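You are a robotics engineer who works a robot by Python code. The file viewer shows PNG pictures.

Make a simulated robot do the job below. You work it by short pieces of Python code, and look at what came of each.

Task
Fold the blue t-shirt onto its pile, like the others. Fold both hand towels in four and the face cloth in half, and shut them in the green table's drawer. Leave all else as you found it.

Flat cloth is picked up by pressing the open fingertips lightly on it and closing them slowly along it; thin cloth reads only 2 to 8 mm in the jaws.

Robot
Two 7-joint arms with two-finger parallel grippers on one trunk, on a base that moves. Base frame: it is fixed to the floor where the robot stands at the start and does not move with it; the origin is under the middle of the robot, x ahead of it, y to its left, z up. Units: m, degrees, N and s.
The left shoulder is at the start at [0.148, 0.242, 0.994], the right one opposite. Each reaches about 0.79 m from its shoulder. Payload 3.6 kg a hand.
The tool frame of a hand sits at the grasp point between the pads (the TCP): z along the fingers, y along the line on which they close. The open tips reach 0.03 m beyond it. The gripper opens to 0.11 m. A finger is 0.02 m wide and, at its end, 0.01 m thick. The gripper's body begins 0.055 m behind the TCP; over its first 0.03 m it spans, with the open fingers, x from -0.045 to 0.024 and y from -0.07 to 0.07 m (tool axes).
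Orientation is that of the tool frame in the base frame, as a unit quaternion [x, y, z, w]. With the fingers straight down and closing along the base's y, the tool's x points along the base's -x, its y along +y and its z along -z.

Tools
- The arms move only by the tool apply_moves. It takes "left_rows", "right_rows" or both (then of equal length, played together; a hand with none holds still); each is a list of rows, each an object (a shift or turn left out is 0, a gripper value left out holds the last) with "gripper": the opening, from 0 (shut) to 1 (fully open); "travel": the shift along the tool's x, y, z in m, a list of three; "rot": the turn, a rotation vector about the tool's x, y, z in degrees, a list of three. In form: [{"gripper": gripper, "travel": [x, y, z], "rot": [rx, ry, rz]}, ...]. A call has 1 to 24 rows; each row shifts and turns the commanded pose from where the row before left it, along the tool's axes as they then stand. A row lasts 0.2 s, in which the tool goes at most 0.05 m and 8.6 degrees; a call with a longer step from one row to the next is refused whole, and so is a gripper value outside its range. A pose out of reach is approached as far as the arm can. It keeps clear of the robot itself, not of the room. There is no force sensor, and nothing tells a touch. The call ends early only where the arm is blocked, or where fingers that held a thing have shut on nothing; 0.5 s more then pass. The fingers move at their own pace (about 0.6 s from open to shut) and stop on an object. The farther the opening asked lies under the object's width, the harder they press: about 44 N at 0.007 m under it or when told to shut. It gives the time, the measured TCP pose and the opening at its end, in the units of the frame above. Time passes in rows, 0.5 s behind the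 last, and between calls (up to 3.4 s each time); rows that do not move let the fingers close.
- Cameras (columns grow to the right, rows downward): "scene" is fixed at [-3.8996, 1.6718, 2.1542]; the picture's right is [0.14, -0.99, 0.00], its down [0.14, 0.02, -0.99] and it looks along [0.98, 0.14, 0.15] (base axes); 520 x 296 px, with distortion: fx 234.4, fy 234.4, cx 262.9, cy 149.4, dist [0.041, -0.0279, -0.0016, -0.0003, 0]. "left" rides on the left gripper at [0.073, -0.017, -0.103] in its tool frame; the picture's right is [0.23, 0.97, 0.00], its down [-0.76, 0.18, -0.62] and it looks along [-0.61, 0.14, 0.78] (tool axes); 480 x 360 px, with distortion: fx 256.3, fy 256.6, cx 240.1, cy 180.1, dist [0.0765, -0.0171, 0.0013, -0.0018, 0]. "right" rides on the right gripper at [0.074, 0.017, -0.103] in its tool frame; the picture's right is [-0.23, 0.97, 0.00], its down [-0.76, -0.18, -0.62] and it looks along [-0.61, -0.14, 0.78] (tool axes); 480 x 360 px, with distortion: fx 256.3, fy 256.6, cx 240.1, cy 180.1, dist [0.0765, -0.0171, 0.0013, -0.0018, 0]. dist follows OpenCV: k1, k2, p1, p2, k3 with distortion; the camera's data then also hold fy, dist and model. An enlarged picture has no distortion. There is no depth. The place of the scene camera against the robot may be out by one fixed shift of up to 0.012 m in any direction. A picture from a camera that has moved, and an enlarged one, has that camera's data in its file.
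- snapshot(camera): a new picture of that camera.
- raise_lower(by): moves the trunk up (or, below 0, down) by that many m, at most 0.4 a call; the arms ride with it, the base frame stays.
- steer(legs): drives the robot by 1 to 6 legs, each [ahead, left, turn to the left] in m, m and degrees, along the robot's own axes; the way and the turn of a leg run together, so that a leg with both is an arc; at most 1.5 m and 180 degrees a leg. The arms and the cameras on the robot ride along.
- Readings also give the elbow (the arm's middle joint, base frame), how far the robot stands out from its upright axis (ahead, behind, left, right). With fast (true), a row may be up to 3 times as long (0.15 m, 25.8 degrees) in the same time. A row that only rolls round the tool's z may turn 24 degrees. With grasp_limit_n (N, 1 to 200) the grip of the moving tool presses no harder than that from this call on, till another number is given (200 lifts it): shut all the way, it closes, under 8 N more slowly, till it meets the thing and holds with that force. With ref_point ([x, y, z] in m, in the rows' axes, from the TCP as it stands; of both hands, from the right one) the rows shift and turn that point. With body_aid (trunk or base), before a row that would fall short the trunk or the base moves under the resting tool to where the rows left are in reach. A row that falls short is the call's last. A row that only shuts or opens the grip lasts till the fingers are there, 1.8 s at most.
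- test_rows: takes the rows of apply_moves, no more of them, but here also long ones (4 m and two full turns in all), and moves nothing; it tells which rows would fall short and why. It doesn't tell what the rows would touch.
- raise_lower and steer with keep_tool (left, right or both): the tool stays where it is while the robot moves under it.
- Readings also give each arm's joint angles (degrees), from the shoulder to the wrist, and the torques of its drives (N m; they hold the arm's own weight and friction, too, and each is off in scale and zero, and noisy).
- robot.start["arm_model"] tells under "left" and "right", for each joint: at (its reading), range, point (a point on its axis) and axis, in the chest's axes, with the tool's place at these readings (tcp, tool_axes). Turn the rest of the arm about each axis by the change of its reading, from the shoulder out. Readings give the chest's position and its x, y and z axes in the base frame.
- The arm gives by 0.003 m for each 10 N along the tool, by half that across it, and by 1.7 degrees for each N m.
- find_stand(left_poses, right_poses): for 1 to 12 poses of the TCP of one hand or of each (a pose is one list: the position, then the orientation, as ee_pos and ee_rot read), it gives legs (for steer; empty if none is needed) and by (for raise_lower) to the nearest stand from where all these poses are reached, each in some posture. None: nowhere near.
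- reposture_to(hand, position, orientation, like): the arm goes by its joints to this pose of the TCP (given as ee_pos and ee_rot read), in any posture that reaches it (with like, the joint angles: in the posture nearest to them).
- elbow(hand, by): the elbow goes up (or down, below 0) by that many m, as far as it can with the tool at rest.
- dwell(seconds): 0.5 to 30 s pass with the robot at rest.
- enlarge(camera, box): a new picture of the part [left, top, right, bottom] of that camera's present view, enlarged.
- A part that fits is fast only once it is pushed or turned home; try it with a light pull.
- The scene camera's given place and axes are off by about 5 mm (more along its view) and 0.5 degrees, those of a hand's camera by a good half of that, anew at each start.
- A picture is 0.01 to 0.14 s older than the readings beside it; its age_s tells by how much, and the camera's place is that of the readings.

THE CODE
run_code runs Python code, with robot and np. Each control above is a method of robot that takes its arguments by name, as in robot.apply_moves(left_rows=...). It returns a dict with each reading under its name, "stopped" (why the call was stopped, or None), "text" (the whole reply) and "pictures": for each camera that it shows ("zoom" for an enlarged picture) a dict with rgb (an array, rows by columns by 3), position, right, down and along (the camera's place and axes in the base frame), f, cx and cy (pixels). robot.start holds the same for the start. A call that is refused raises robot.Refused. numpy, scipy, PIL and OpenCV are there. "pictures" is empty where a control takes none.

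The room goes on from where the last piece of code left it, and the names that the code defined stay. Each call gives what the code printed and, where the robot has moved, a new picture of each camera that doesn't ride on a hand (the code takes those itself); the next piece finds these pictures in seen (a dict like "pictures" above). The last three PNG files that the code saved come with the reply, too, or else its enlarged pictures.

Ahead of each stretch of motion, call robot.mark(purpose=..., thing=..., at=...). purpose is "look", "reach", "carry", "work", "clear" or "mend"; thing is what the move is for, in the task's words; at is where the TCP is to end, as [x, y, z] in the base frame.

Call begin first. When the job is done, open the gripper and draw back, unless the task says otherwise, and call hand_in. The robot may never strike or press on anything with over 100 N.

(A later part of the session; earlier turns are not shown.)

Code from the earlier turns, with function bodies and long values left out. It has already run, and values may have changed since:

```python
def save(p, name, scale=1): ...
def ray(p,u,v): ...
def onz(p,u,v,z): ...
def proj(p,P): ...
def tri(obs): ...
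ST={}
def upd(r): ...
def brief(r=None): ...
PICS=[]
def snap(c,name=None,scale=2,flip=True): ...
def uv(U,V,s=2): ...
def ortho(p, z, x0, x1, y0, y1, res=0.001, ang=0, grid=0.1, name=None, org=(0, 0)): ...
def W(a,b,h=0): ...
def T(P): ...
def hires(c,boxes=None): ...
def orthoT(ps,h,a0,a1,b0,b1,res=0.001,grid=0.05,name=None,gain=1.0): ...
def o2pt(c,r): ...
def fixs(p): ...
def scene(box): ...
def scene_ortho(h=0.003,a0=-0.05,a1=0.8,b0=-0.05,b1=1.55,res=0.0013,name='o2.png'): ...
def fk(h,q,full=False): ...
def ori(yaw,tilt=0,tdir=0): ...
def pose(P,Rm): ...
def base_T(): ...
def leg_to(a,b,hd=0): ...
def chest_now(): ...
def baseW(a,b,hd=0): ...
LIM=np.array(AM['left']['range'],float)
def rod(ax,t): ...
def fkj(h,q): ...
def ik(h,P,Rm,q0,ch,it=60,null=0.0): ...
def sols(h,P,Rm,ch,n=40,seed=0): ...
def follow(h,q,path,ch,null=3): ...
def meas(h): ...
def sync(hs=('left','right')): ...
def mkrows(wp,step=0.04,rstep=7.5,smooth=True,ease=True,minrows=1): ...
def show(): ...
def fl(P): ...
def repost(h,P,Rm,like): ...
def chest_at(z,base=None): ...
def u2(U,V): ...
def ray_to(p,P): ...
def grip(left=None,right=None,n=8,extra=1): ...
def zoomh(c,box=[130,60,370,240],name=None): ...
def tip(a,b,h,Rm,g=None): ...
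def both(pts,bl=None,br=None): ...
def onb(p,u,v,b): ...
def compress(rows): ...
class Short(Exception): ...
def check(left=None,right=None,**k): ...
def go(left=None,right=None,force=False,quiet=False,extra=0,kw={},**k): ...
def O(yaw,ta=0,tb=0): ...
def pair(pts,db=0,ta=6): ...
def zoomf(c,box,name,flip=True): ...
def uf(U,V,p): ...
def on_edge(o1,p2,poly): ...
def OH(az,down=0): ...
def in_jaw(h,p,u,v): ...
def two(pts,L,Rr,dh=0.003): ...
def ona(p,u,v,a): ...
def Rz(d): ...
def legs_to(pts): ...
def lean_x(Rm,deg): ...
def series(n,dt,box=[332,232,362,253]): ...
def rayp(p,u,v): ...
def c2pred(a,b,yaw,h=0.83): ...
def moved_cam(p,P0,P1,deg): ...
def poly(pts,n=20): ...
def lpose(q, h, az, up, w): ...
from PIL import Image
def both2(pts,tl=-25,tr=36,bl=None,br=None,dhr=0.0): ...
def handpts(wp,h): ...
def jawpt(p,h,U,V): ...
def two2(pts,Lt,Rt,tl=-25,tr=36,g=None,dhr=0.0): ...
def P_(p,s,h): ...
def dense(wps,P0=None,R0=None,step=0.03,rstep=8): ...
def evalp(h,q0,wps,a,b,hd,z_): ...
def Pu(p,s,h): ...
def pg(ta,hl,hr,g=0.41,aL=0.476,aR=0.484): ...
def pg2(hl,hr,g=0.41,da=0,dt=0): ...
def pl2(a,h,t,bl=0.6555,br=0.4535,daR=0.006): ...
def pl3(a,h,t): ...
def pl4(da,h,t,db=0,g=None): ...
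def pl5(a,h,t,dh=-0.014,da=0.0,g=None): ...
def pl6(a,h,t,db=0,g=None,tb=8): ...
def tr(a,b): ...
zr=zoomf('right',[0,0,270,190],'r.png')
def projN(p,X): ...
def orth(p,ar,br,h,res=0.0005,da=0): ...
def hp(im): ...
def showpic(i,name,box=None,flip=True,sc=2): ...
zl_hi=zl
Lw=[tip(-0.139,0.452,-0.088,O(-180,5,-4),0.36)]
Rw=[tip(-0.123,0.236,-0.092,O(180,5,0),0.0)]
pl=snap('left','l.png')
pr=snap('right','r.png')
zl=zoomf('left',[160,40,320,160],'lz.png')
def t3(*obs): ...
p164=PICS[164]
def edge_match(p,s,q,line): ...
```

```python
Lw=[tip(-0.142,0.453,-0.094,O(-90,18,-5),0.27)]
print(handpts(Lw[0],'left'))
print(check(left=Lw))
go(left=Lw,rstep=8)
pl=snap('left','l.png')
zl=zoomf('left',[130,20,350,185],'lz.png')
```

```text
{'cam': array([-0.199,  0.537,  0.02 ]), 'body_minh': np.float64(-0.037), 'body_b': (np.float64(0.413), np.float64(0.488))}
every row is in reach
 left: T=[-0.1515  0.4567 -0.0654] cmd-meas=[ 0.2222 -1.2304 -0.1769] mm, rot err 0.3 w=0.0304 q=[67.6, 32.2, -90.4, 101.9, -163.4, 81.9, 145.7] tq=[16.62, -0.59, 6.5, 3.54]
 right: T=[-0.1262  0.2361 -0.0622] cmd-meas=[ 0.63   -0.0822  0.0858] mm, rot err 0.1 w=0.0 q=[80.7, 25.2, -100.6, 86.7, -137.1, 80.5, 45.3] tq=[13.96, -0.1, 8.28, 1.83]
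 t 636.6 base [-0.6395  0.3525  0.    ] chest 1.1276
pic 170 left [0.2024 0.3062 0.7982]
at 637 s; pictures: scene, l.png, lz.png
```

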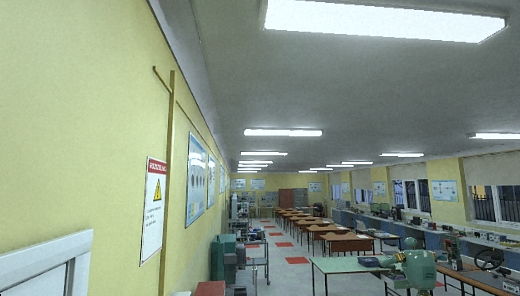

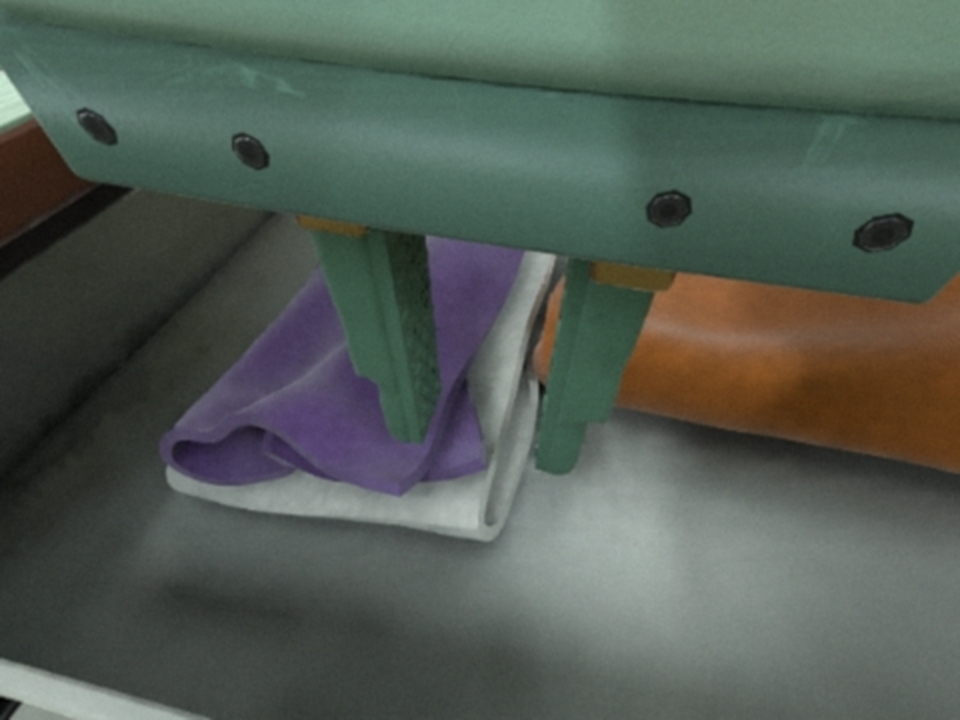

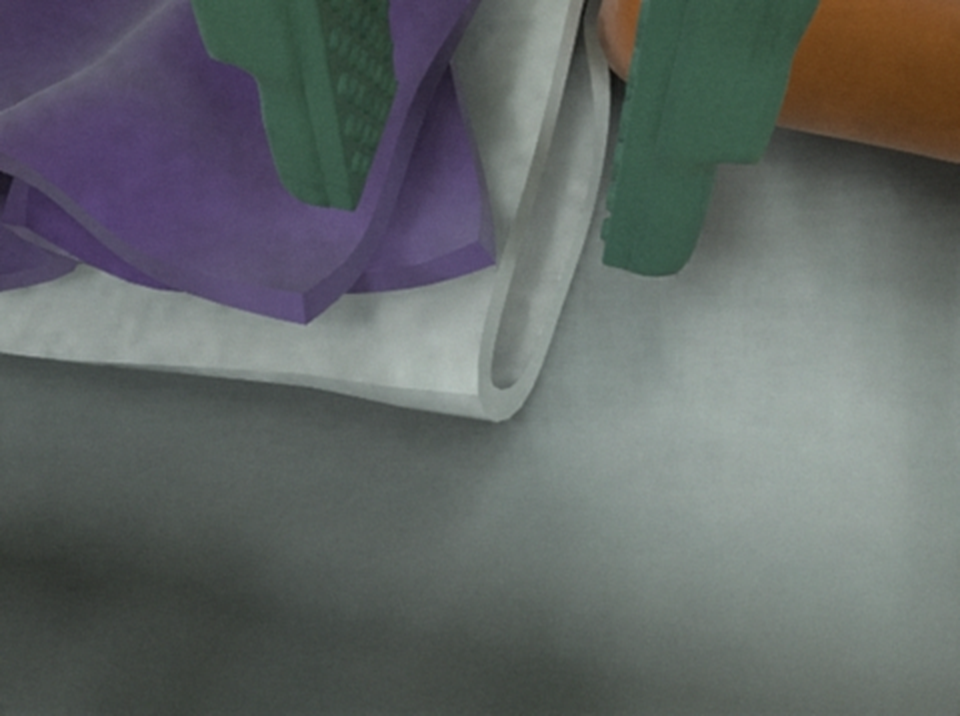

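```python
zs=zl
pA=PICS[168]
print('apex top',t3((zs,(478,243)),(pA,(509,457))),t3((zs,(478,243)),(zl_hi,(850,251))))
print('apex bottom',t3((zs,(494,265)),(pA,(513,458))))
print('top corner',t3((zs,(303,293)),(pA,(543,520))),t3((zs,(303,293)),(zl_hi,(882,309))))
print('white corner',t3((zs,(482,397)),(pA,(549,489))))
for s in [(450,470),(420,485),(392,492)]: print('lower edge',s,edge_match(pA,s,zs,[(478,243),(470,170),(448,70)]))
for s in [(507,514),(450,507),(392,492),(300,470),(200,443)]: print('top edge',s,edge_match(pA,s,zs,[(303,293),(350,250),(385,165),(415,85),(470,0)]))
for s in [(520,480),(470,465),(400,452),(300,432)]: print('white edge',s,edge_match(pA,s,zs,[(480,390),(490,290),(520,200),(548,100),(578,0)]))
Pt,Rt_=meas('left'); print([T(Pt+Rt_.apply([x,y,0.03])).round(4) for x in(0.01,-0.01) for y in(0.0152,-0.0152)])
print([proj(zs,Pt+Rt_.apply([0.01,y,0.03]))[0] for y in(0.0152,-0.0152)],uf(355,210,zs),uf(603,265,zs))
```

```text
apex top (array([-0.1415,  0.4604, -0.0978]), array([0.0018, 0.0018])) (array([-0.1416,  0.4604, -0.0975]), array([0.0017, 0.0017]))
apex bottom (array([-0.1429,  0.4612, -0.1015]), array([0.0018, 0.0018]))
top corner (array([-0.1227,  0.4736, -0.0915]), array([0.0018, 0.0018])) (array([-0.1229,  0.4739, -0.0912]), array([0.002, 0.002]))
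white corner (array([-0.1402,  0.4732, -0.1152]), array([0.0017, 0.0017]))
lower edge (450, 470) (array([-0.135 ,  0.4436, -0.1038]), array([471., 181.]), 0.0)
lower edge (420, 485) (array([-0.13  ,  0.4342, -0.1086]), array([466., 152.]), 0.0)
lower edge (392, 492) (array([-0.1261,  0.4259, -0.1085]), array([457., 112.]), 0.0)
top edge (507, 514) (array([-0.1227,  0.4649, -0.0962]), array([330., 268.]), 0.0)
top edge (450, 507) (array([-0.1224,  0.4476, -0.0998]), array([377., 183.]), 0.0)
top edge (392, 492) (array([-0.123 ,  0.4294, -0.0985]), array([414.,  86.]), 0.0)
top edge (300, 470) (array([-0.1238,  0.3992, -0.1041]), array([469.,   1.]), 0.0038)
top edge (200, 443) (array([-0.1207,  0.38  , -0.1029]), array([469.,   1.]), 0.0177)
white edge (520, 480) (array([-0.1399,  0.465 , -0.1138]), array([484., 348.]), 0.0)
white edge (470, 465) (array([-0.1404,  0.4482, -0.1101]), array([509., 233.]), 0.0)
white edge (400, 452) (array([-0.1404,  0.4235, -0.1104]), array([546., 108.]), 0.0)
white edge (300, 432) (array([-0.1396,  0.3884, -0.114 ]), array([578.,   2.]), 0.0046)
[array([-0.1277,  0.4646, -0.0899]), array([-0.1565,  0.4637, -0.0994]), array([-0.1277,  0.4446, -0.0882]), array([-0.1565,  0.4438, -0.0976])]
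[array([305.8284, 237.0832]), array([190.9289, 212.3868])] (301.75, 252.25) (177.75, 224.75)
at 637 s; pictures: none, as the robot has not moved
```

```python
oL=O(-90,4,-5)
Lw=[tip(-0.1405,0.454,-0.095,O(-90,8,-5),0.25),tip(-0.1405,0.454,-0.105,oL,0.25)]; Rw=[tip(-0.123,0.236,-0.106,O(180,5,0),0.0),tip(-0.123,0.236,-0.119,O(180,5,0),0.0)]
go(left=Lw,right=Rw,step=0.01,minrows=6)
zl=zoomf('left',[130,20,350,185],'lz.png'); zr=zoomf('right',[130,20,350,185],'rz.png')
```

```text
left: T=[-0.1428  0.4573 -0.0758] cmd-meas=[ 0.1913 -0.6903  0.613 ] mm, rot err 0.2 w=0.0274 q=[69.7, 27.9, -88.0, 89.1, -144.6, 84.1, 130.8] tq=[18.49, 0.12, 6.68, 3.62]
 right: T=[-0.1259  0.2356 -0.0889] cmd-meas=[ 0.2434  0.4283 -0.2142] mm, rot err 0.2 w=0.0 q=[77.7, 23.8, -100.8, 82.7, -137.8, 77.5, 45.0] tq=[14.17, 0.71, 7.82, 1.85]
 t 638.2 base [-0.6395  0.3525  0.    ] chest 1.1276
at 638 s; pictures: scene, lz.png, rz.png
```

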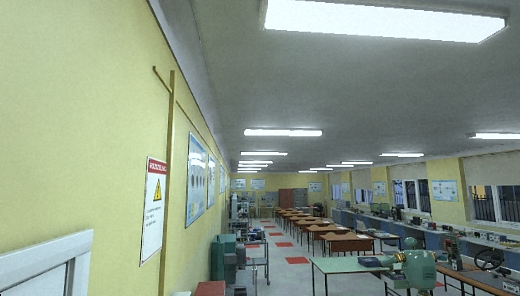

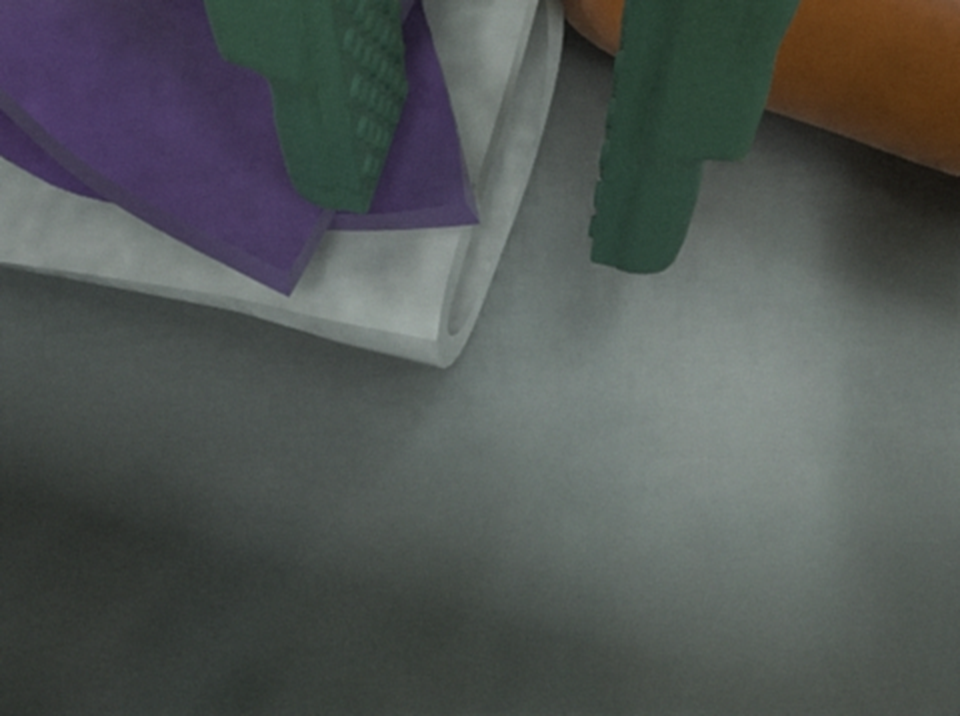

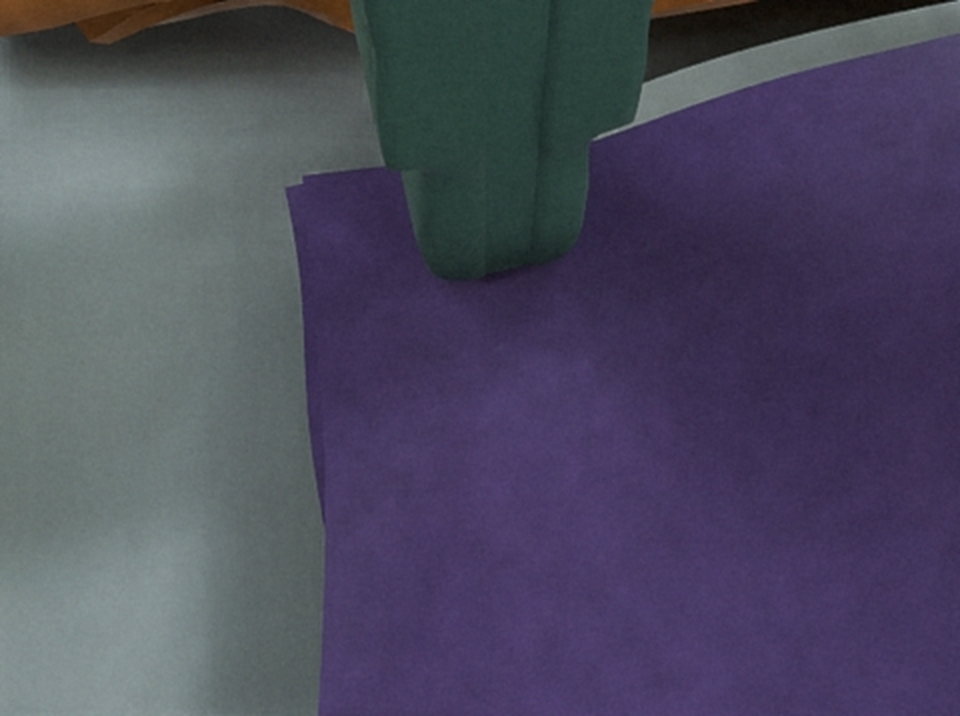

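```python
zs2=zl
for nm,s,bb in [('apex top',(467,205),0.4604),('apex bot',(479,222),0.4612),('white corner top',(437,338),0.4732),('white corner bot',(445,366),0.4735),('low at finger',(370,212),0.462),('far pad tip',(370,212),0.464),('near pad tip',(591,262),0.464)]:
    print(nm,[onb(zs2,*uf(*s,zs2),bb+d).round(4) for d in(-0.001,0,0.001)])
print('white corner tri',t3((zs2,(437,338)),(zs,(480,395))))
Pt,Rt_=meas('left'); print([T(Pt+Rt_.apply([x,y,0.03])).round(4) for x in(0.01,-0.01) for y in(0.0137,-0.0137)])
```

```text
apex top [array([-0.141 ,  0.4594, -0.1004]), array([-0.1413,  0.4604, -0.0989]), array([-0.1416,  0.4614, -0.0974])]
apex bot [array([-0.1426,  0.4602, -0.1025]), array([-0.143 ,  0.4612, -0.101 ]), array([-0.1433,  0.4622, -0.0994])]
white corner top [array([-0.1395,  0.4722, -0.1121]), array([-0.14  ,  0.4732, -0.1101]), array([-0.1404,  0.4742, -0.1082])]
white corner bot [array([-0.1402,  0.4725, -0.1187]), array([-0.1406,  0.4735, -0.1167]), array([-0.141 ,  0.4745, -0.1146])]
low at finger [array([-0.1281,  0.461 , -0.1034]), array([-0.1286,  0.462 , -0.1018]), array([-0.1291,  0.463 , -0.1003])]
far pad tip [array([-0.1291,  0.463 , -0.1003]), array([-0.1296,  0.464 , -0.0987]), array([-0.1301,  0.465 , -0.0972])]
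near pad tip [array([-0.1576,  0.463 , -0.1027]), array([-0.1578,  0.464 , -0.1011]), array([-0.1579,  0.465 , -0.0995])]
white corner tri (array([-0.1375,  0.4676, -0.1219]), array([0.0003, 0.0003]))
[array([-0.1271,  0.4648, -0.1055]), array([-0.1544,  0.4647, -0.1074]), array([-0.1271,  0.4449, -0.1039]), array([-0.1544,  0.4447, -0.1057])]
at 638 s; pictures: none, as the robot has not moved
```

```python
Lw=[tip(-0.1385,0.4535,-0.107,oL,0.21),tip(-0.1285,0.4535,-0.1065,oL,0.0)]; Rw=[tip(-0.123,0.236,-0.122,O(180,5,0),0.0),tip(-0.123,0.236,-0.1235,O(180,5,0),0.0)]
go(left=Lw,right=Rw,step=0.004,minrows=7,ease=False,extra=2)
zl=zoomf('left',[130,20,350,185],'lz.png')
```

```text
left: T=[-0.1306  0.4565 -0.077 ] cmd-meas=[ 0.0183 -0.3794  0.313 ] mm, rot err 0.3 w=0.0026 q=[70.0, 26.6, -87.5, 85.8, -143.5, 83.5, 128.9] tq=[19.06, -0.59, 6.57, 2.93]
 right: T=[-0.1259  0.2361 -0.0929] cmd-meas=[ 0.3146 -0.1055 -0.7142] mm, rot err 0.2 w=0.0 q=[77.2, 23.4, -100.8, 81.9, -137.9, 77.0, 44.9] tq=[13.48, 0.03, 7.25, 1.88]
 t 640.1 base [-0.6395  0.3525  0.    ] chest 1.1276
at 640 s; pictures: scene, lz.png
```

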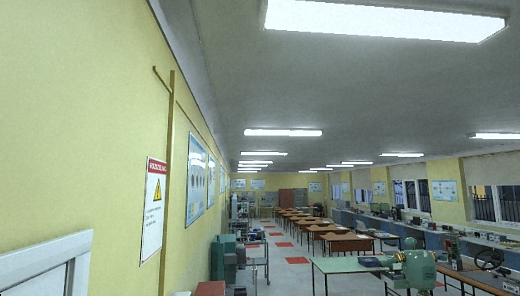

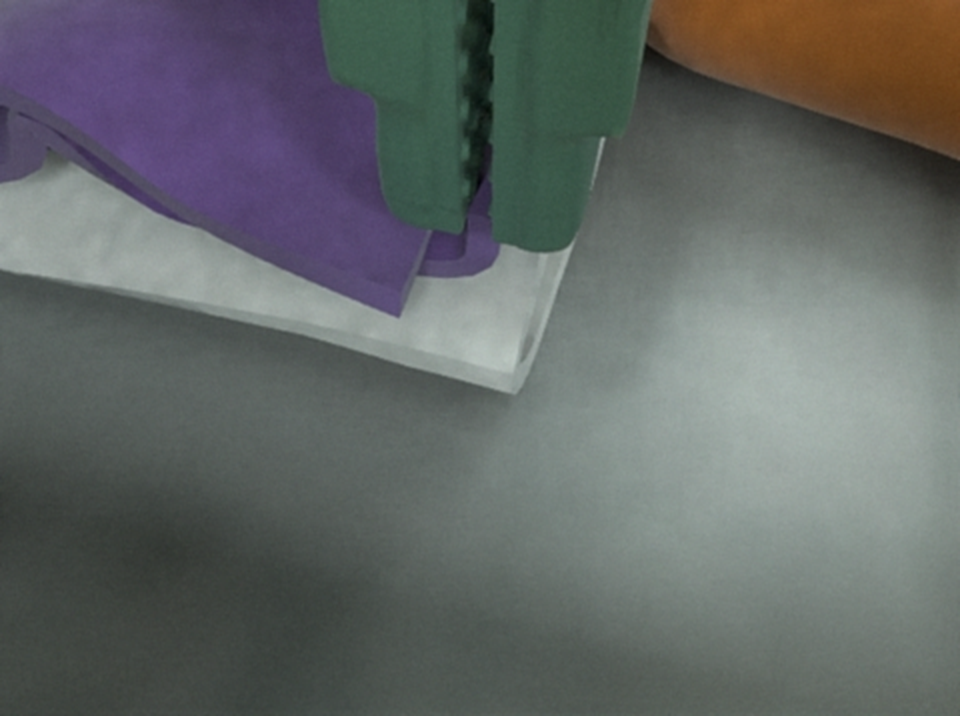

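```python
Lw=[tip(-0.137,0.464,-0.100,oL,None),tip(-0.143,0.4755,-0.099,O(-90,4,-8),None)]; Rw=[tip(-0.123,0.236,-0.125,O(180,5,0),0.0)]*2
print(handpts(Lw[-1],'left'))
go(left=Lw,right=Rw,step=0.005,minrows=7,extra=1)
zl=zoomf('left',[130,20,350,185],'lz.png'); pl=snap('left','l.png'); pr=snap('right','r.png')
```

```text
{'cam': array([-0.169,  0.567,  0.021]), 'body_minh': np.float64(-0.023), 'body_b': (np.float64(0.442), np.float64(0.516))}
 left: T=[-0.1452  0.4799 -0.0695] cmd-meas=[ 0.1249 -0.2207  0.1357] mm, rot err 0.2 w=0.0026 q=[68.2, 33.4, -85.4, 92.7, -141.8, 81.0, 128.6] tq=[17.65, 0.82, 6.72, 2.77]
 right: T=[-0.1262  0.2364 -0.094 ] cmd-meas=[ 0.5564 -0.373  -1.1142] mm, rot err 0.2 w=0.0 q=[77.1, 23.4, -100.8, 81.9, -138.1, 76.9, 45.1] tq=[11.94, 0.23, 6.84, 1.75]
 t 641.8 base [-0.6395  0.3525  0.    ] chest 1.1277
pic 171 left [0.2246 0.3416 0.7986]
pic 172 right [0.4147 0.0294 0.7928]
at 642 s; pictures: scene, lz.png, l.png, r.png
```

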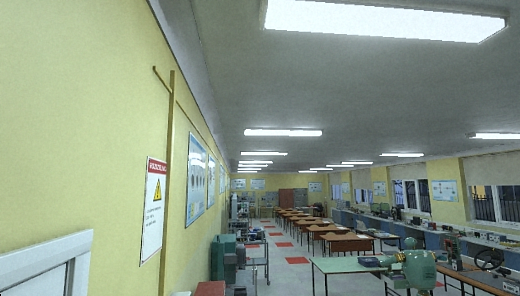

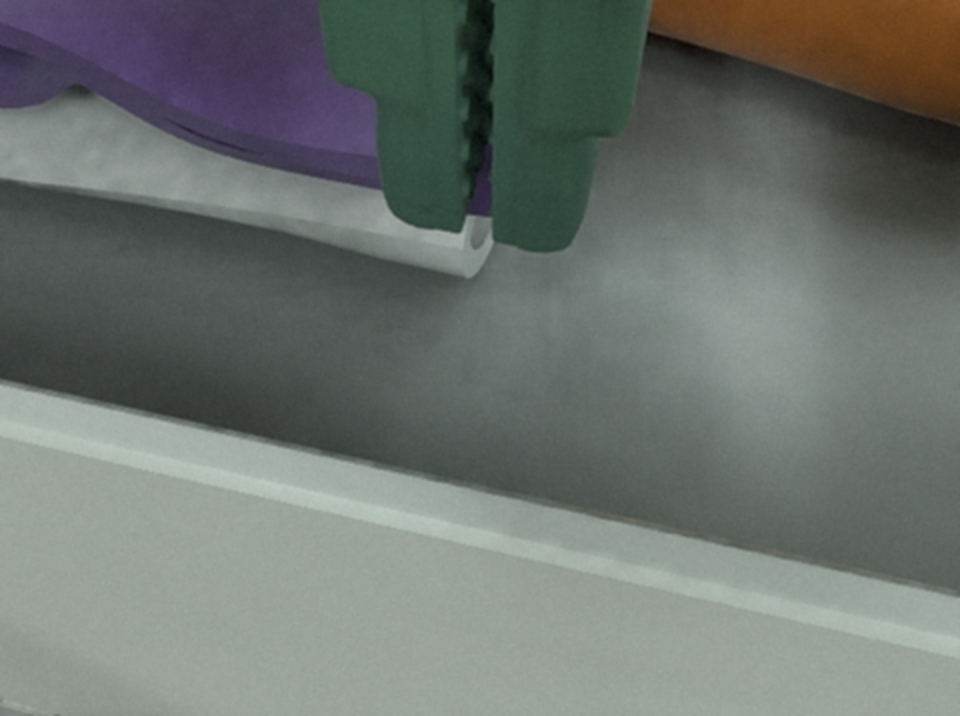

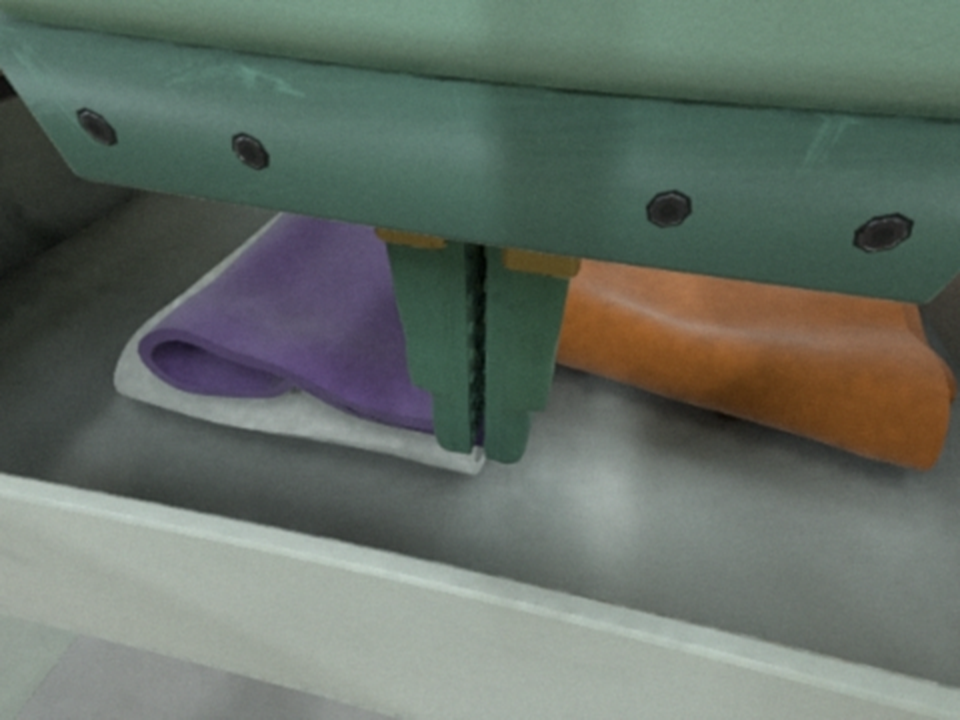

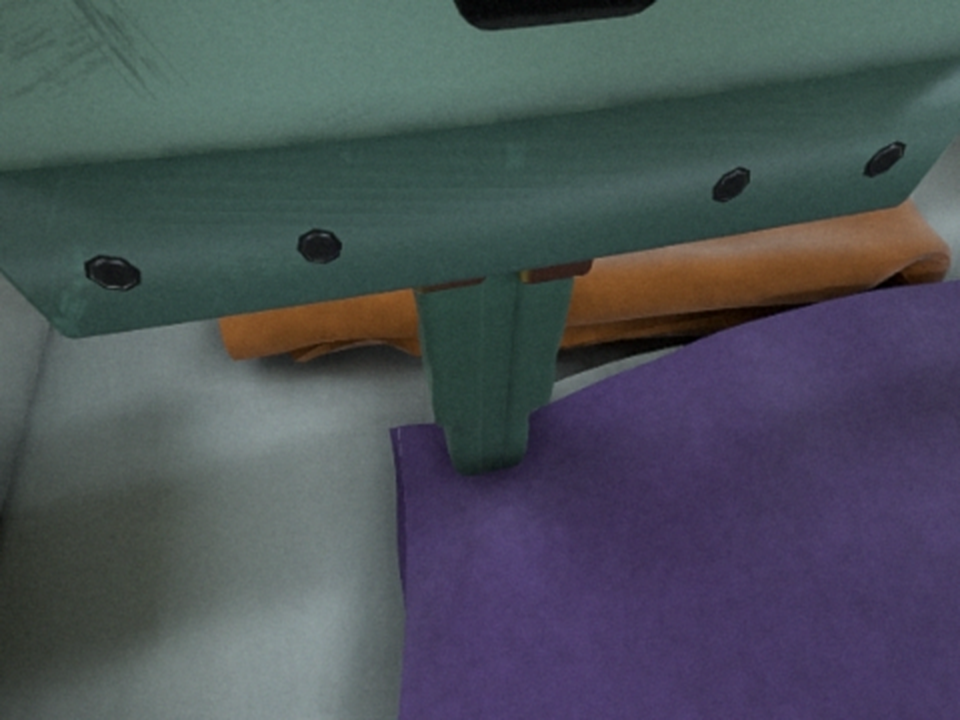

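```python
go(left=[tip(-0.143,0.4795,-0.101,O(-90,4,-8),None),tip(-0.141,0.4775,-0.106,O(-90,4,-8),None)],step=0.004,minrows=4,quiet=True)
robot.mark(purpose='clear',thing='face cloth',at=fl(W(-0.16,0.45,-0.02)))
go(left=[tip(-0.149,0.4775,-0.105,O(-90,6,-8),0.2)],minrows=3,ease=False,quiet=True)
Lw=[tip(-0.152,0.478,-0.085,O(-90,10,-8),0.25),tip(-0.16,0.46,-0.035,O(-95,16,-5),0.3)]
Rw=[tip(-0.123,0.236,-0.105,O(180,5,0),0.0),tip(-0.13,0.225,-0.04,O(180,8,0),0.0)]
go(left=Lw,right=Rw,step=0.02)
zl=zoomf('left',[130,20,400,222],'lz.png'); pl=snap('left','l.png'); pr=snap('right','r.png')
```

```text
left: T=[-0.1684  0.4637 -0.007 ] cmd-meas=[ 0.1328 -1.1644  0.7281] mm, rot err 0.2 w=0.0334 q=[74.2, 36.2, -90.2, 112.1, -158.6, 89.9, 139.6] tq=[17.9, 0.53, 6.83, 3.54]
 right: T=[-0.1346  0.2245 -0.0112] cmd-meas=[0.4701 0.5113 0.908 ] mm, rot err 0.1 w=0.0 q=[86.9, 30.4, -101.6, 98.2, -138.4, 84.1, 49.3] tq=[14.01, 0.27, 8.43, 1.63]
 t 646.0 base [-0.6395  0.3525  0.    ] chest 1.1289
pic 173 left [0.1937 0.3127 0.8606]
pic 174 right [0.404  0.0147 0.8785]
at 646 s; pictures: scene, lz.png, l.png, r.png
```

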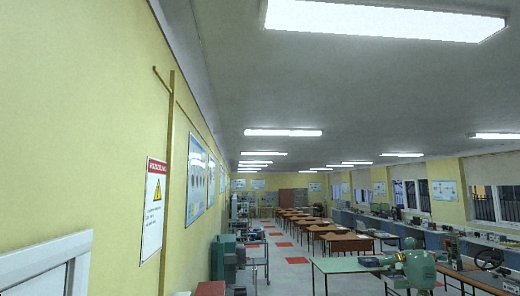

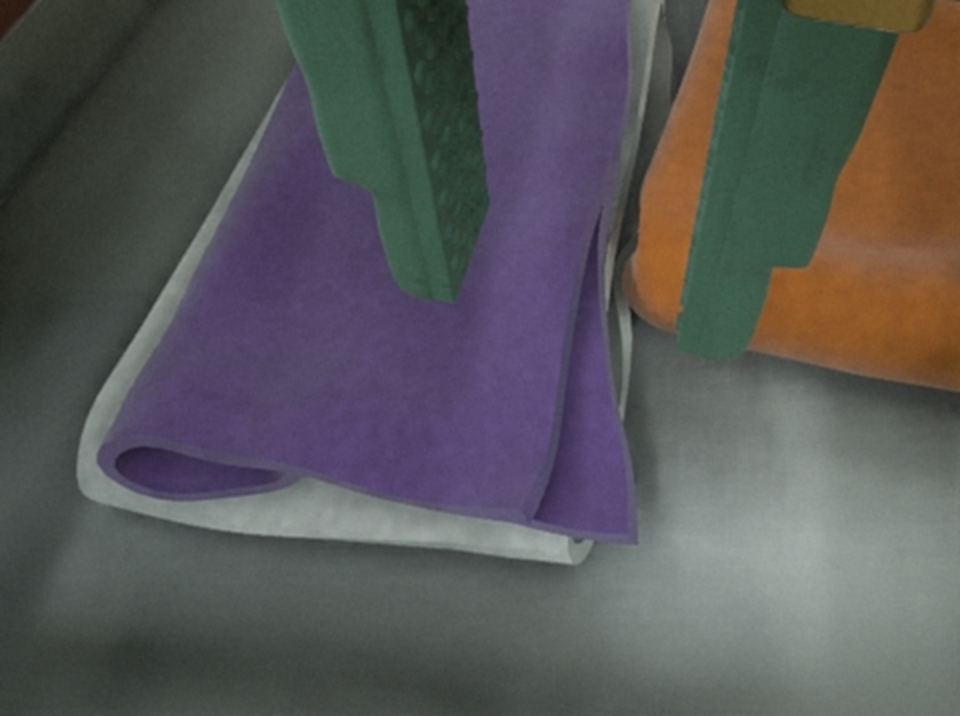

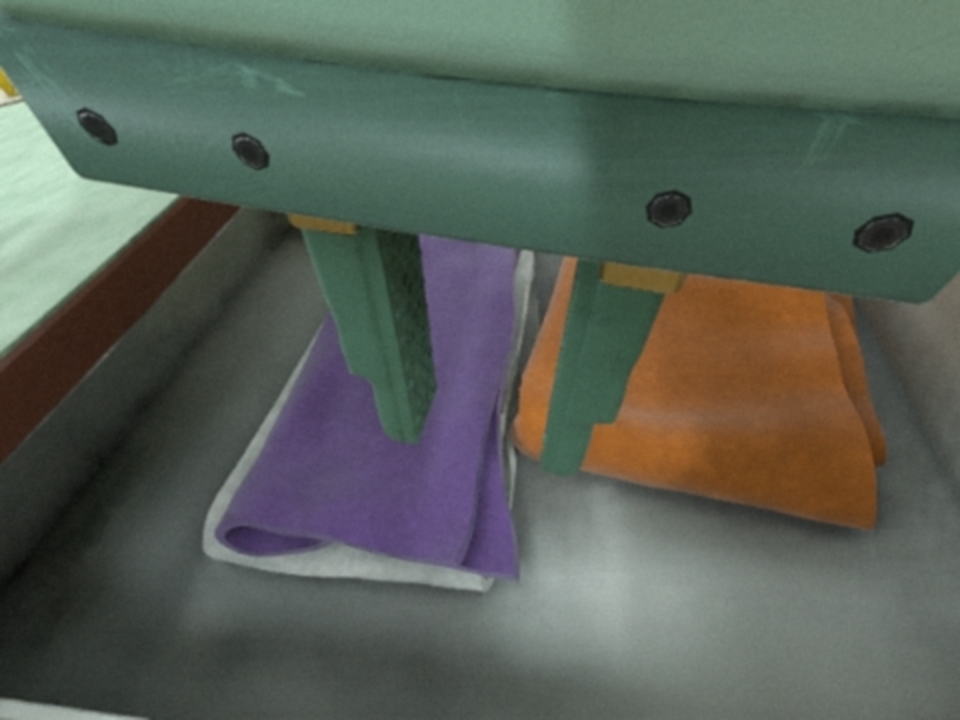

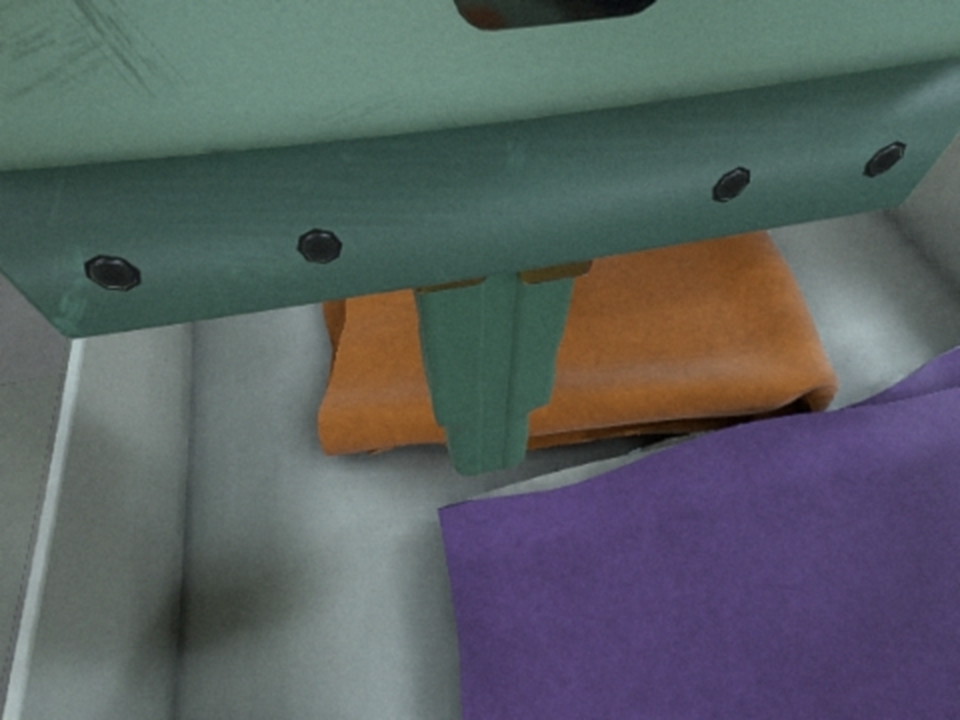

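```python
print('purple lower L',P_(zl,(637,541),-0.112).round(3),'top L',P_(zl,(524,516),-0.108).round(3))
for s,h in [((875,527),-0.125),((885,462),-0.125),((825,295),-0.115),((852,298),-0.12),((515,435),-0.122)]: print(s,P_(pl,s,h).round(3))
for s,h in [((322,445),-0.128),((333,368),-0.125),((345,300),-0.122),((322,303),-0.133),((835,390),-0.122),((770,232),-0.122)]: print('R',s,P_(pr,s,h).round(3))
qL=np.array(ST['left_joint angles']); qR=np.array(ST['right_joint angles'])
Lp=[tip(-0.16,0.46,-0.035,O(-95,16,-5)),tip(-0.2,0.33,-0.03,O(-140,8,0)),tip(-0.235,0.19,-0.07,O(-187,0,8)),tip(-0.235,0.19,-0.13,O(-187,0,8)),tip(-0.235,0.21,-0.13,O(-187,0,20)),tip(-0.23,0.33,0.0,O(-184,0,5)),tip(-0.22,0.47,0.08,O(-180,0,-10))]
Rp=[tip(-0.13,0.225,-0.04,O(180,8,0)),tip(-0.19,0.02,0.0,O(170,5,10)),tip(-0.27,0.18,-0.05,O(180,-12,4)),tip(-0.275,0.19,-0.136,O(180,-12,4)),tip(-0.28,0.25,-0.12,O(180,-12,10))]
for s in [(-0.6395,0.3525,0,1.129),(-0.68,0.30,0,1.129),(-0.70,0.28,0,1.129),(-0.68,0.30,0,1.09)]:
    print(s,'L',evalp('left',qL,dense(Lp),*s)); print('      R',evalp('right',qR,dense(Rp),*s))
print(LIM)
print(check(left=Lp[1:])); print(check(right=Rp[1:]))
```

```text
purple lower L [-0.157  0.47  -0.112] top L [-0.132  0.468 -0.108]
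(875, 527) [-0.281  0.437 -0.125]
(885, 462) [-0.293  0.41  -0.125]
(825, 295) [-0.294  0.32  -0.115]
(852, 298) [-0.306  0.318 -0.12 ]
(515, 435) [-0.145  0.396 -0.122]
R (322, 445) [-0.177  0.162 -0.128]
R (333, 368) [-0.215  0.171 -0.125]
R (345, 300) [-0.254  0.181 -0.122]
R (322, 303) [-0.263  0.167 -0.133]
R (835, 390) [-0.151  0.407 -0.122]
R (770, 232) [-0.252  0.429 -0.122]
(-0.6395, 0.3525, 0, 1.129) L maxerr 0.047 qmin [  62.  -21. -113.   52. -162.   82.   34.] qmax [ 104.   42.  -91.  122. -116.  116.  137.]
      R maxerr 0.000 qmin [  73.   34. -106.  102. -136.   73.   30.] qmax [  90.   72.  -96.  116. -119.   87.   51.]
(-0.68, 0.3, 0, 1.129) L maxerr 0.080 qmin [  61.  -21. -114.   42. -162.   81.   24.] qmax [ 104.   49.  -84.  115. -113.  114.  127.]
      R maxerr 0.000 qmin [  76.   23. -107.   88. -132.   73.   36.] qmax [  92.   61.  -99.  108. -118.   85.   48.]
(-0.7, 0.28, 0, 1.129) L maxerr 0.034 qmin [  65.  -21. -114.   38. -162.   80.   23.] qmax [ 103.   50.  -88.  110. -112.  109.  123.]
      R maxerr 0.000 qmin [  77.   18. -107.   80. -129.   73.   37.] qmax [  92.   56. -100.  103. -117.   84.   47.]
(-0.68, 0.3, 0, 1.09) L maxerr 0.030 qmin [  71.  -21. -114.   49. -162.   84.   27.] qmax [ 111.   50.  -91.  119. -111.  120.  128.]
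      R maxerr 0.000 qmin [  82.   25. -107.   96. -131.   76.   36.] qmax [  99.   65.  -98.  115. -118.   89.   53.]
[[ -66.  170.]
 [ -23.  147.]
 [-147.  147.]
 [   2.  144.]
 [-164.  164.]
 [-164.  164.]
 [-172.  172.]]
left hand would fall short: row 5, 6, 7, 8, 9, 10, 11 (row 5: the arm would meet the other arm; short by 0.04 m and 10.0 degrees; another posture of the arm reaches the last pose; with body_aid the robot looks for a place from which the rows are in reach)
every row is in reach
at 646 s; pictures: scene
```

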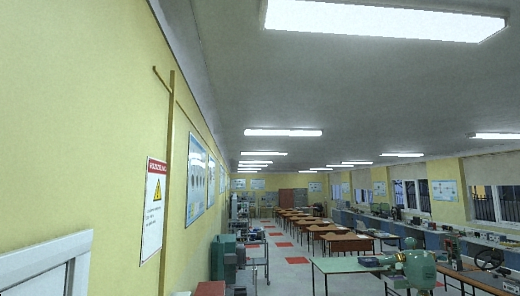

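```python
p=PICS[123]
for h in (-0.03,-0.15,-0.4): print(h,[Pu(p,s,h).round(2) for s in [(775,520),(958,270),(830,520),(958,330)]])
print(ST['stands out'])
for s in [(-0.66,0.22,0,1.129),(-0.66,0.17,0,1.129),(-0.66,0.12,0,1.129),(-0.64,0.35,-20,1.129),(-0.65,0.28,-12,1.129),(-0.70,0.17,0,1.129)]:
    print(s,'L',evalp('left',qL,dense(Lp[2:]),*s)); print('      R',evalp('right',qR,dense(Rp[1:]),*s))
ps=scene([350,235,450,296]); save(ps,'s.png',2)
```

```text
-0.03 [array([-0.39, -0.37, -0.03]), array([-0.07, -0.37, -0.03]), array([-0.39, -0.48, -0.03]), array([-0.12, -0.44, -0.03])]
-0.15 [array([-0.52, -0.61, -0.15]), array([-0.07, -0.6 , -0.15]), array([-0.52, -0.75, -0.15]), array([-0.15, -0.69, -0.15])]
-0.4 [array([-0.79, -1.09, -0.4 ]), array([-0.08, -1.08, -0.4 ]), array([-0.79, -1.31, -0.4 ]), array([-0.2 , -1.22, -0.4 ])]
[0.59, 0.33, 0.46, 0.44]
(-0.66, 0.22, 0, 1.129) L maxerr 0.000 qmin [  81.  -12. -121.   64. -129.   83.   30.] qmax [ 103.   63. -101.  120. -114.   94.   59.]
      R maxerr 0.000 qmin [  76.   10. -109.   85. -128.   72.   52.] qmax [  87.   49.  -97.  112. -120.   84.   56.]
(-0.66, 0.17, 0, 1.129) L maxerr 0.000 qmin [  83.   -3. -122.   75. -131.   82.   19.] qmax [ 102.   70.  -99.  119. -113.   91.   58.]
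      R maxerr 0.000 qmin [  76.    1. -110.   77. -130.   73.   56.] qmax [  88.   40.  -97.  111. -117.   83.   60.]
(-0.66, 0.12, 0, 1.129) L maxerr 0.000 qmin [  84.    5. -123.   84. -133.   80.    9.] qmax [ 101.   76.  -96.  119. -113.   91.   57.]
      R maxerr 0.000 qmin [  74.   -9. -109.   65. -132.   74.   54.] qmax [  88.   32.  -97.  107. -115.   83.   64.]
(-0.64, 0.35, -20, 1.129) L maxerr 0.000 qmin [  80.   -9. -118.   62. -129.   84.   60.] qmax [ 102.   76. -101.  141. -124.   95.   81.]
      R maxerr 0.000 qmin [  77.    6. -111.   81. -120.   77.   24.] qmax [  90.   36.  -98.   95. -116.   86.   34.]
(-0.65, 0.28, -12, 1.129) L maxerr 0.000 qmin [  81.   -7. -120.   68. -129.   83.   43.] qmax [ 103.   76. -100.  133. -119.   93.   72.]
      R maxerr 0.000 qmin [  76.    5. -111.   82. -123.   75.   38.] qmax [  89.   39.  -98.  102. -117.   85.   45.]
(-0.7, 0.17, 0, 1.129) L maxerr 0.000 qmin [  83.   -5. -121.   65. -128.   81.   15.] qmax [ 102.   65.  -99.  110. -111.   91.   50.]
      R maxerr 0.000 qmin [  76.   -1. -108.   66. -126.   74.   46.] qmax [  88.   37.  -96.  101. -114.   84.   53.]
at 646 s; pictures: s.png
```

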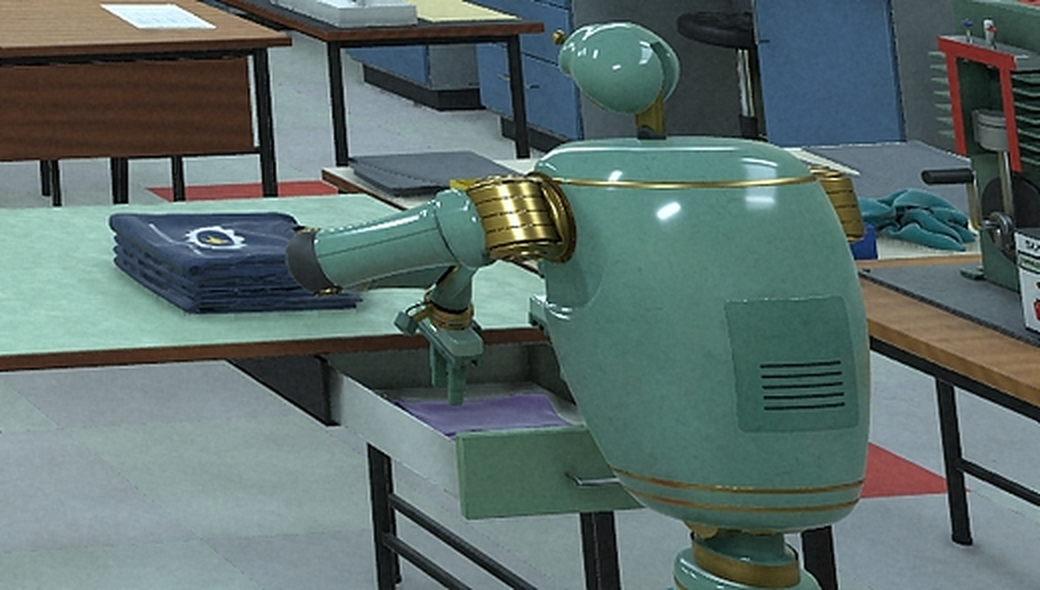

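```python
robot.mark(purpose='mend',thing='orange hand towel',at=fl(W(-0.235,0.19,-0.1)))
Lw=[tip(-0.19,0.41,-0.015,O(-140,8,0),0.35),tip(-0.215,0.35,-0.03,O(-188,0,6),0.4)]
Rw=[tip(-0.16,0.17,0.0,O(172,6,6),0.2),tip(-0.19,0.14,0.02,O(160,3,12),0.36)]
go(left=Lw,right=Rw,rstep=8,quiet=True)
r=robot.steer(legs=[leg_to(-0.66,0.20,0)]); upd(r); print(r['stopped']); sync(); show()
pl=snap('left','l.png'); pr=snap('right','r.png')
```

```text
None
 left: T=[-0.2358  0.194  -0.0009] cmd-meas=[0. 0. 0.] mm, rot err 0.0 w=0.0424 q=[92.8, 6.4, -109.0, 94.2, -128.5, 92.1, 56.0] tq=[19.06, -1.2, 7.48, 1.09]
 right: T=[-0.2129 -0.02    0.0494] cmd-meas=[0. 0. 0.] mm, rot err 0.0 w=0.04 q=[84.7, 57.5, -91.0, 117.3, -125.3, 81.2, 57.0] tq=[11.53, 2.23, 8.43, 1.53]
 t 650.9 base [-0.6586  0.1965 -0.2   ] chest 1.1281
pic 175 left [ 0.3258 -0.0221  0.8802]
pic 176 right [ 0.3985 -0.2855  0.9221]
at 651 s; pictures: scene, l.png, r.png
```

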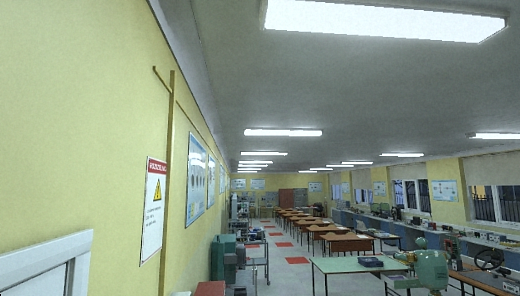

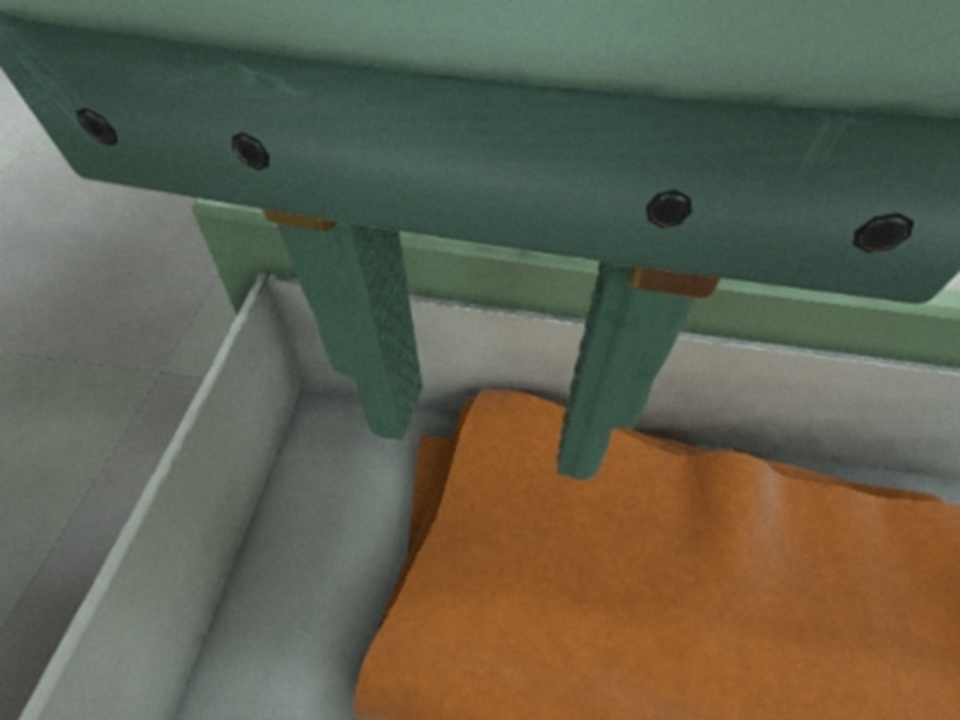

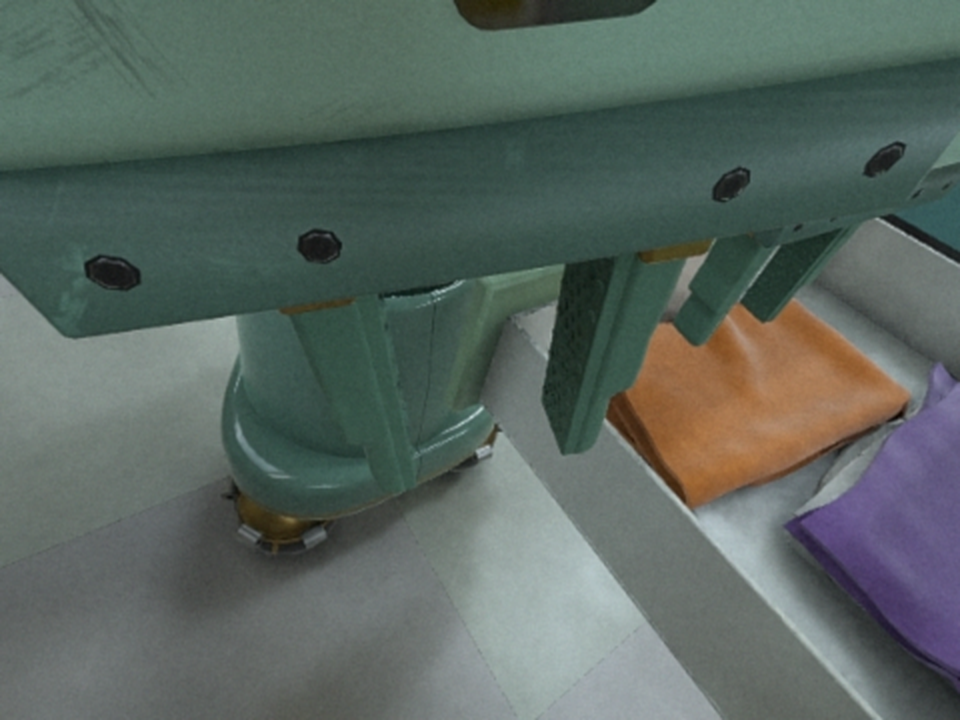

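```python
zr=zoomf('right',[115,95,195,175],'rz.png'); zl=zoomf('left',[190,0,330,180],'lz.png'); print(zr['rgb'].shape,zl['rgb'].shape)
```

```text
(358, 480, 3) (358, 480, 3)
at 651 s; pictures: rz.png, lz.png
```

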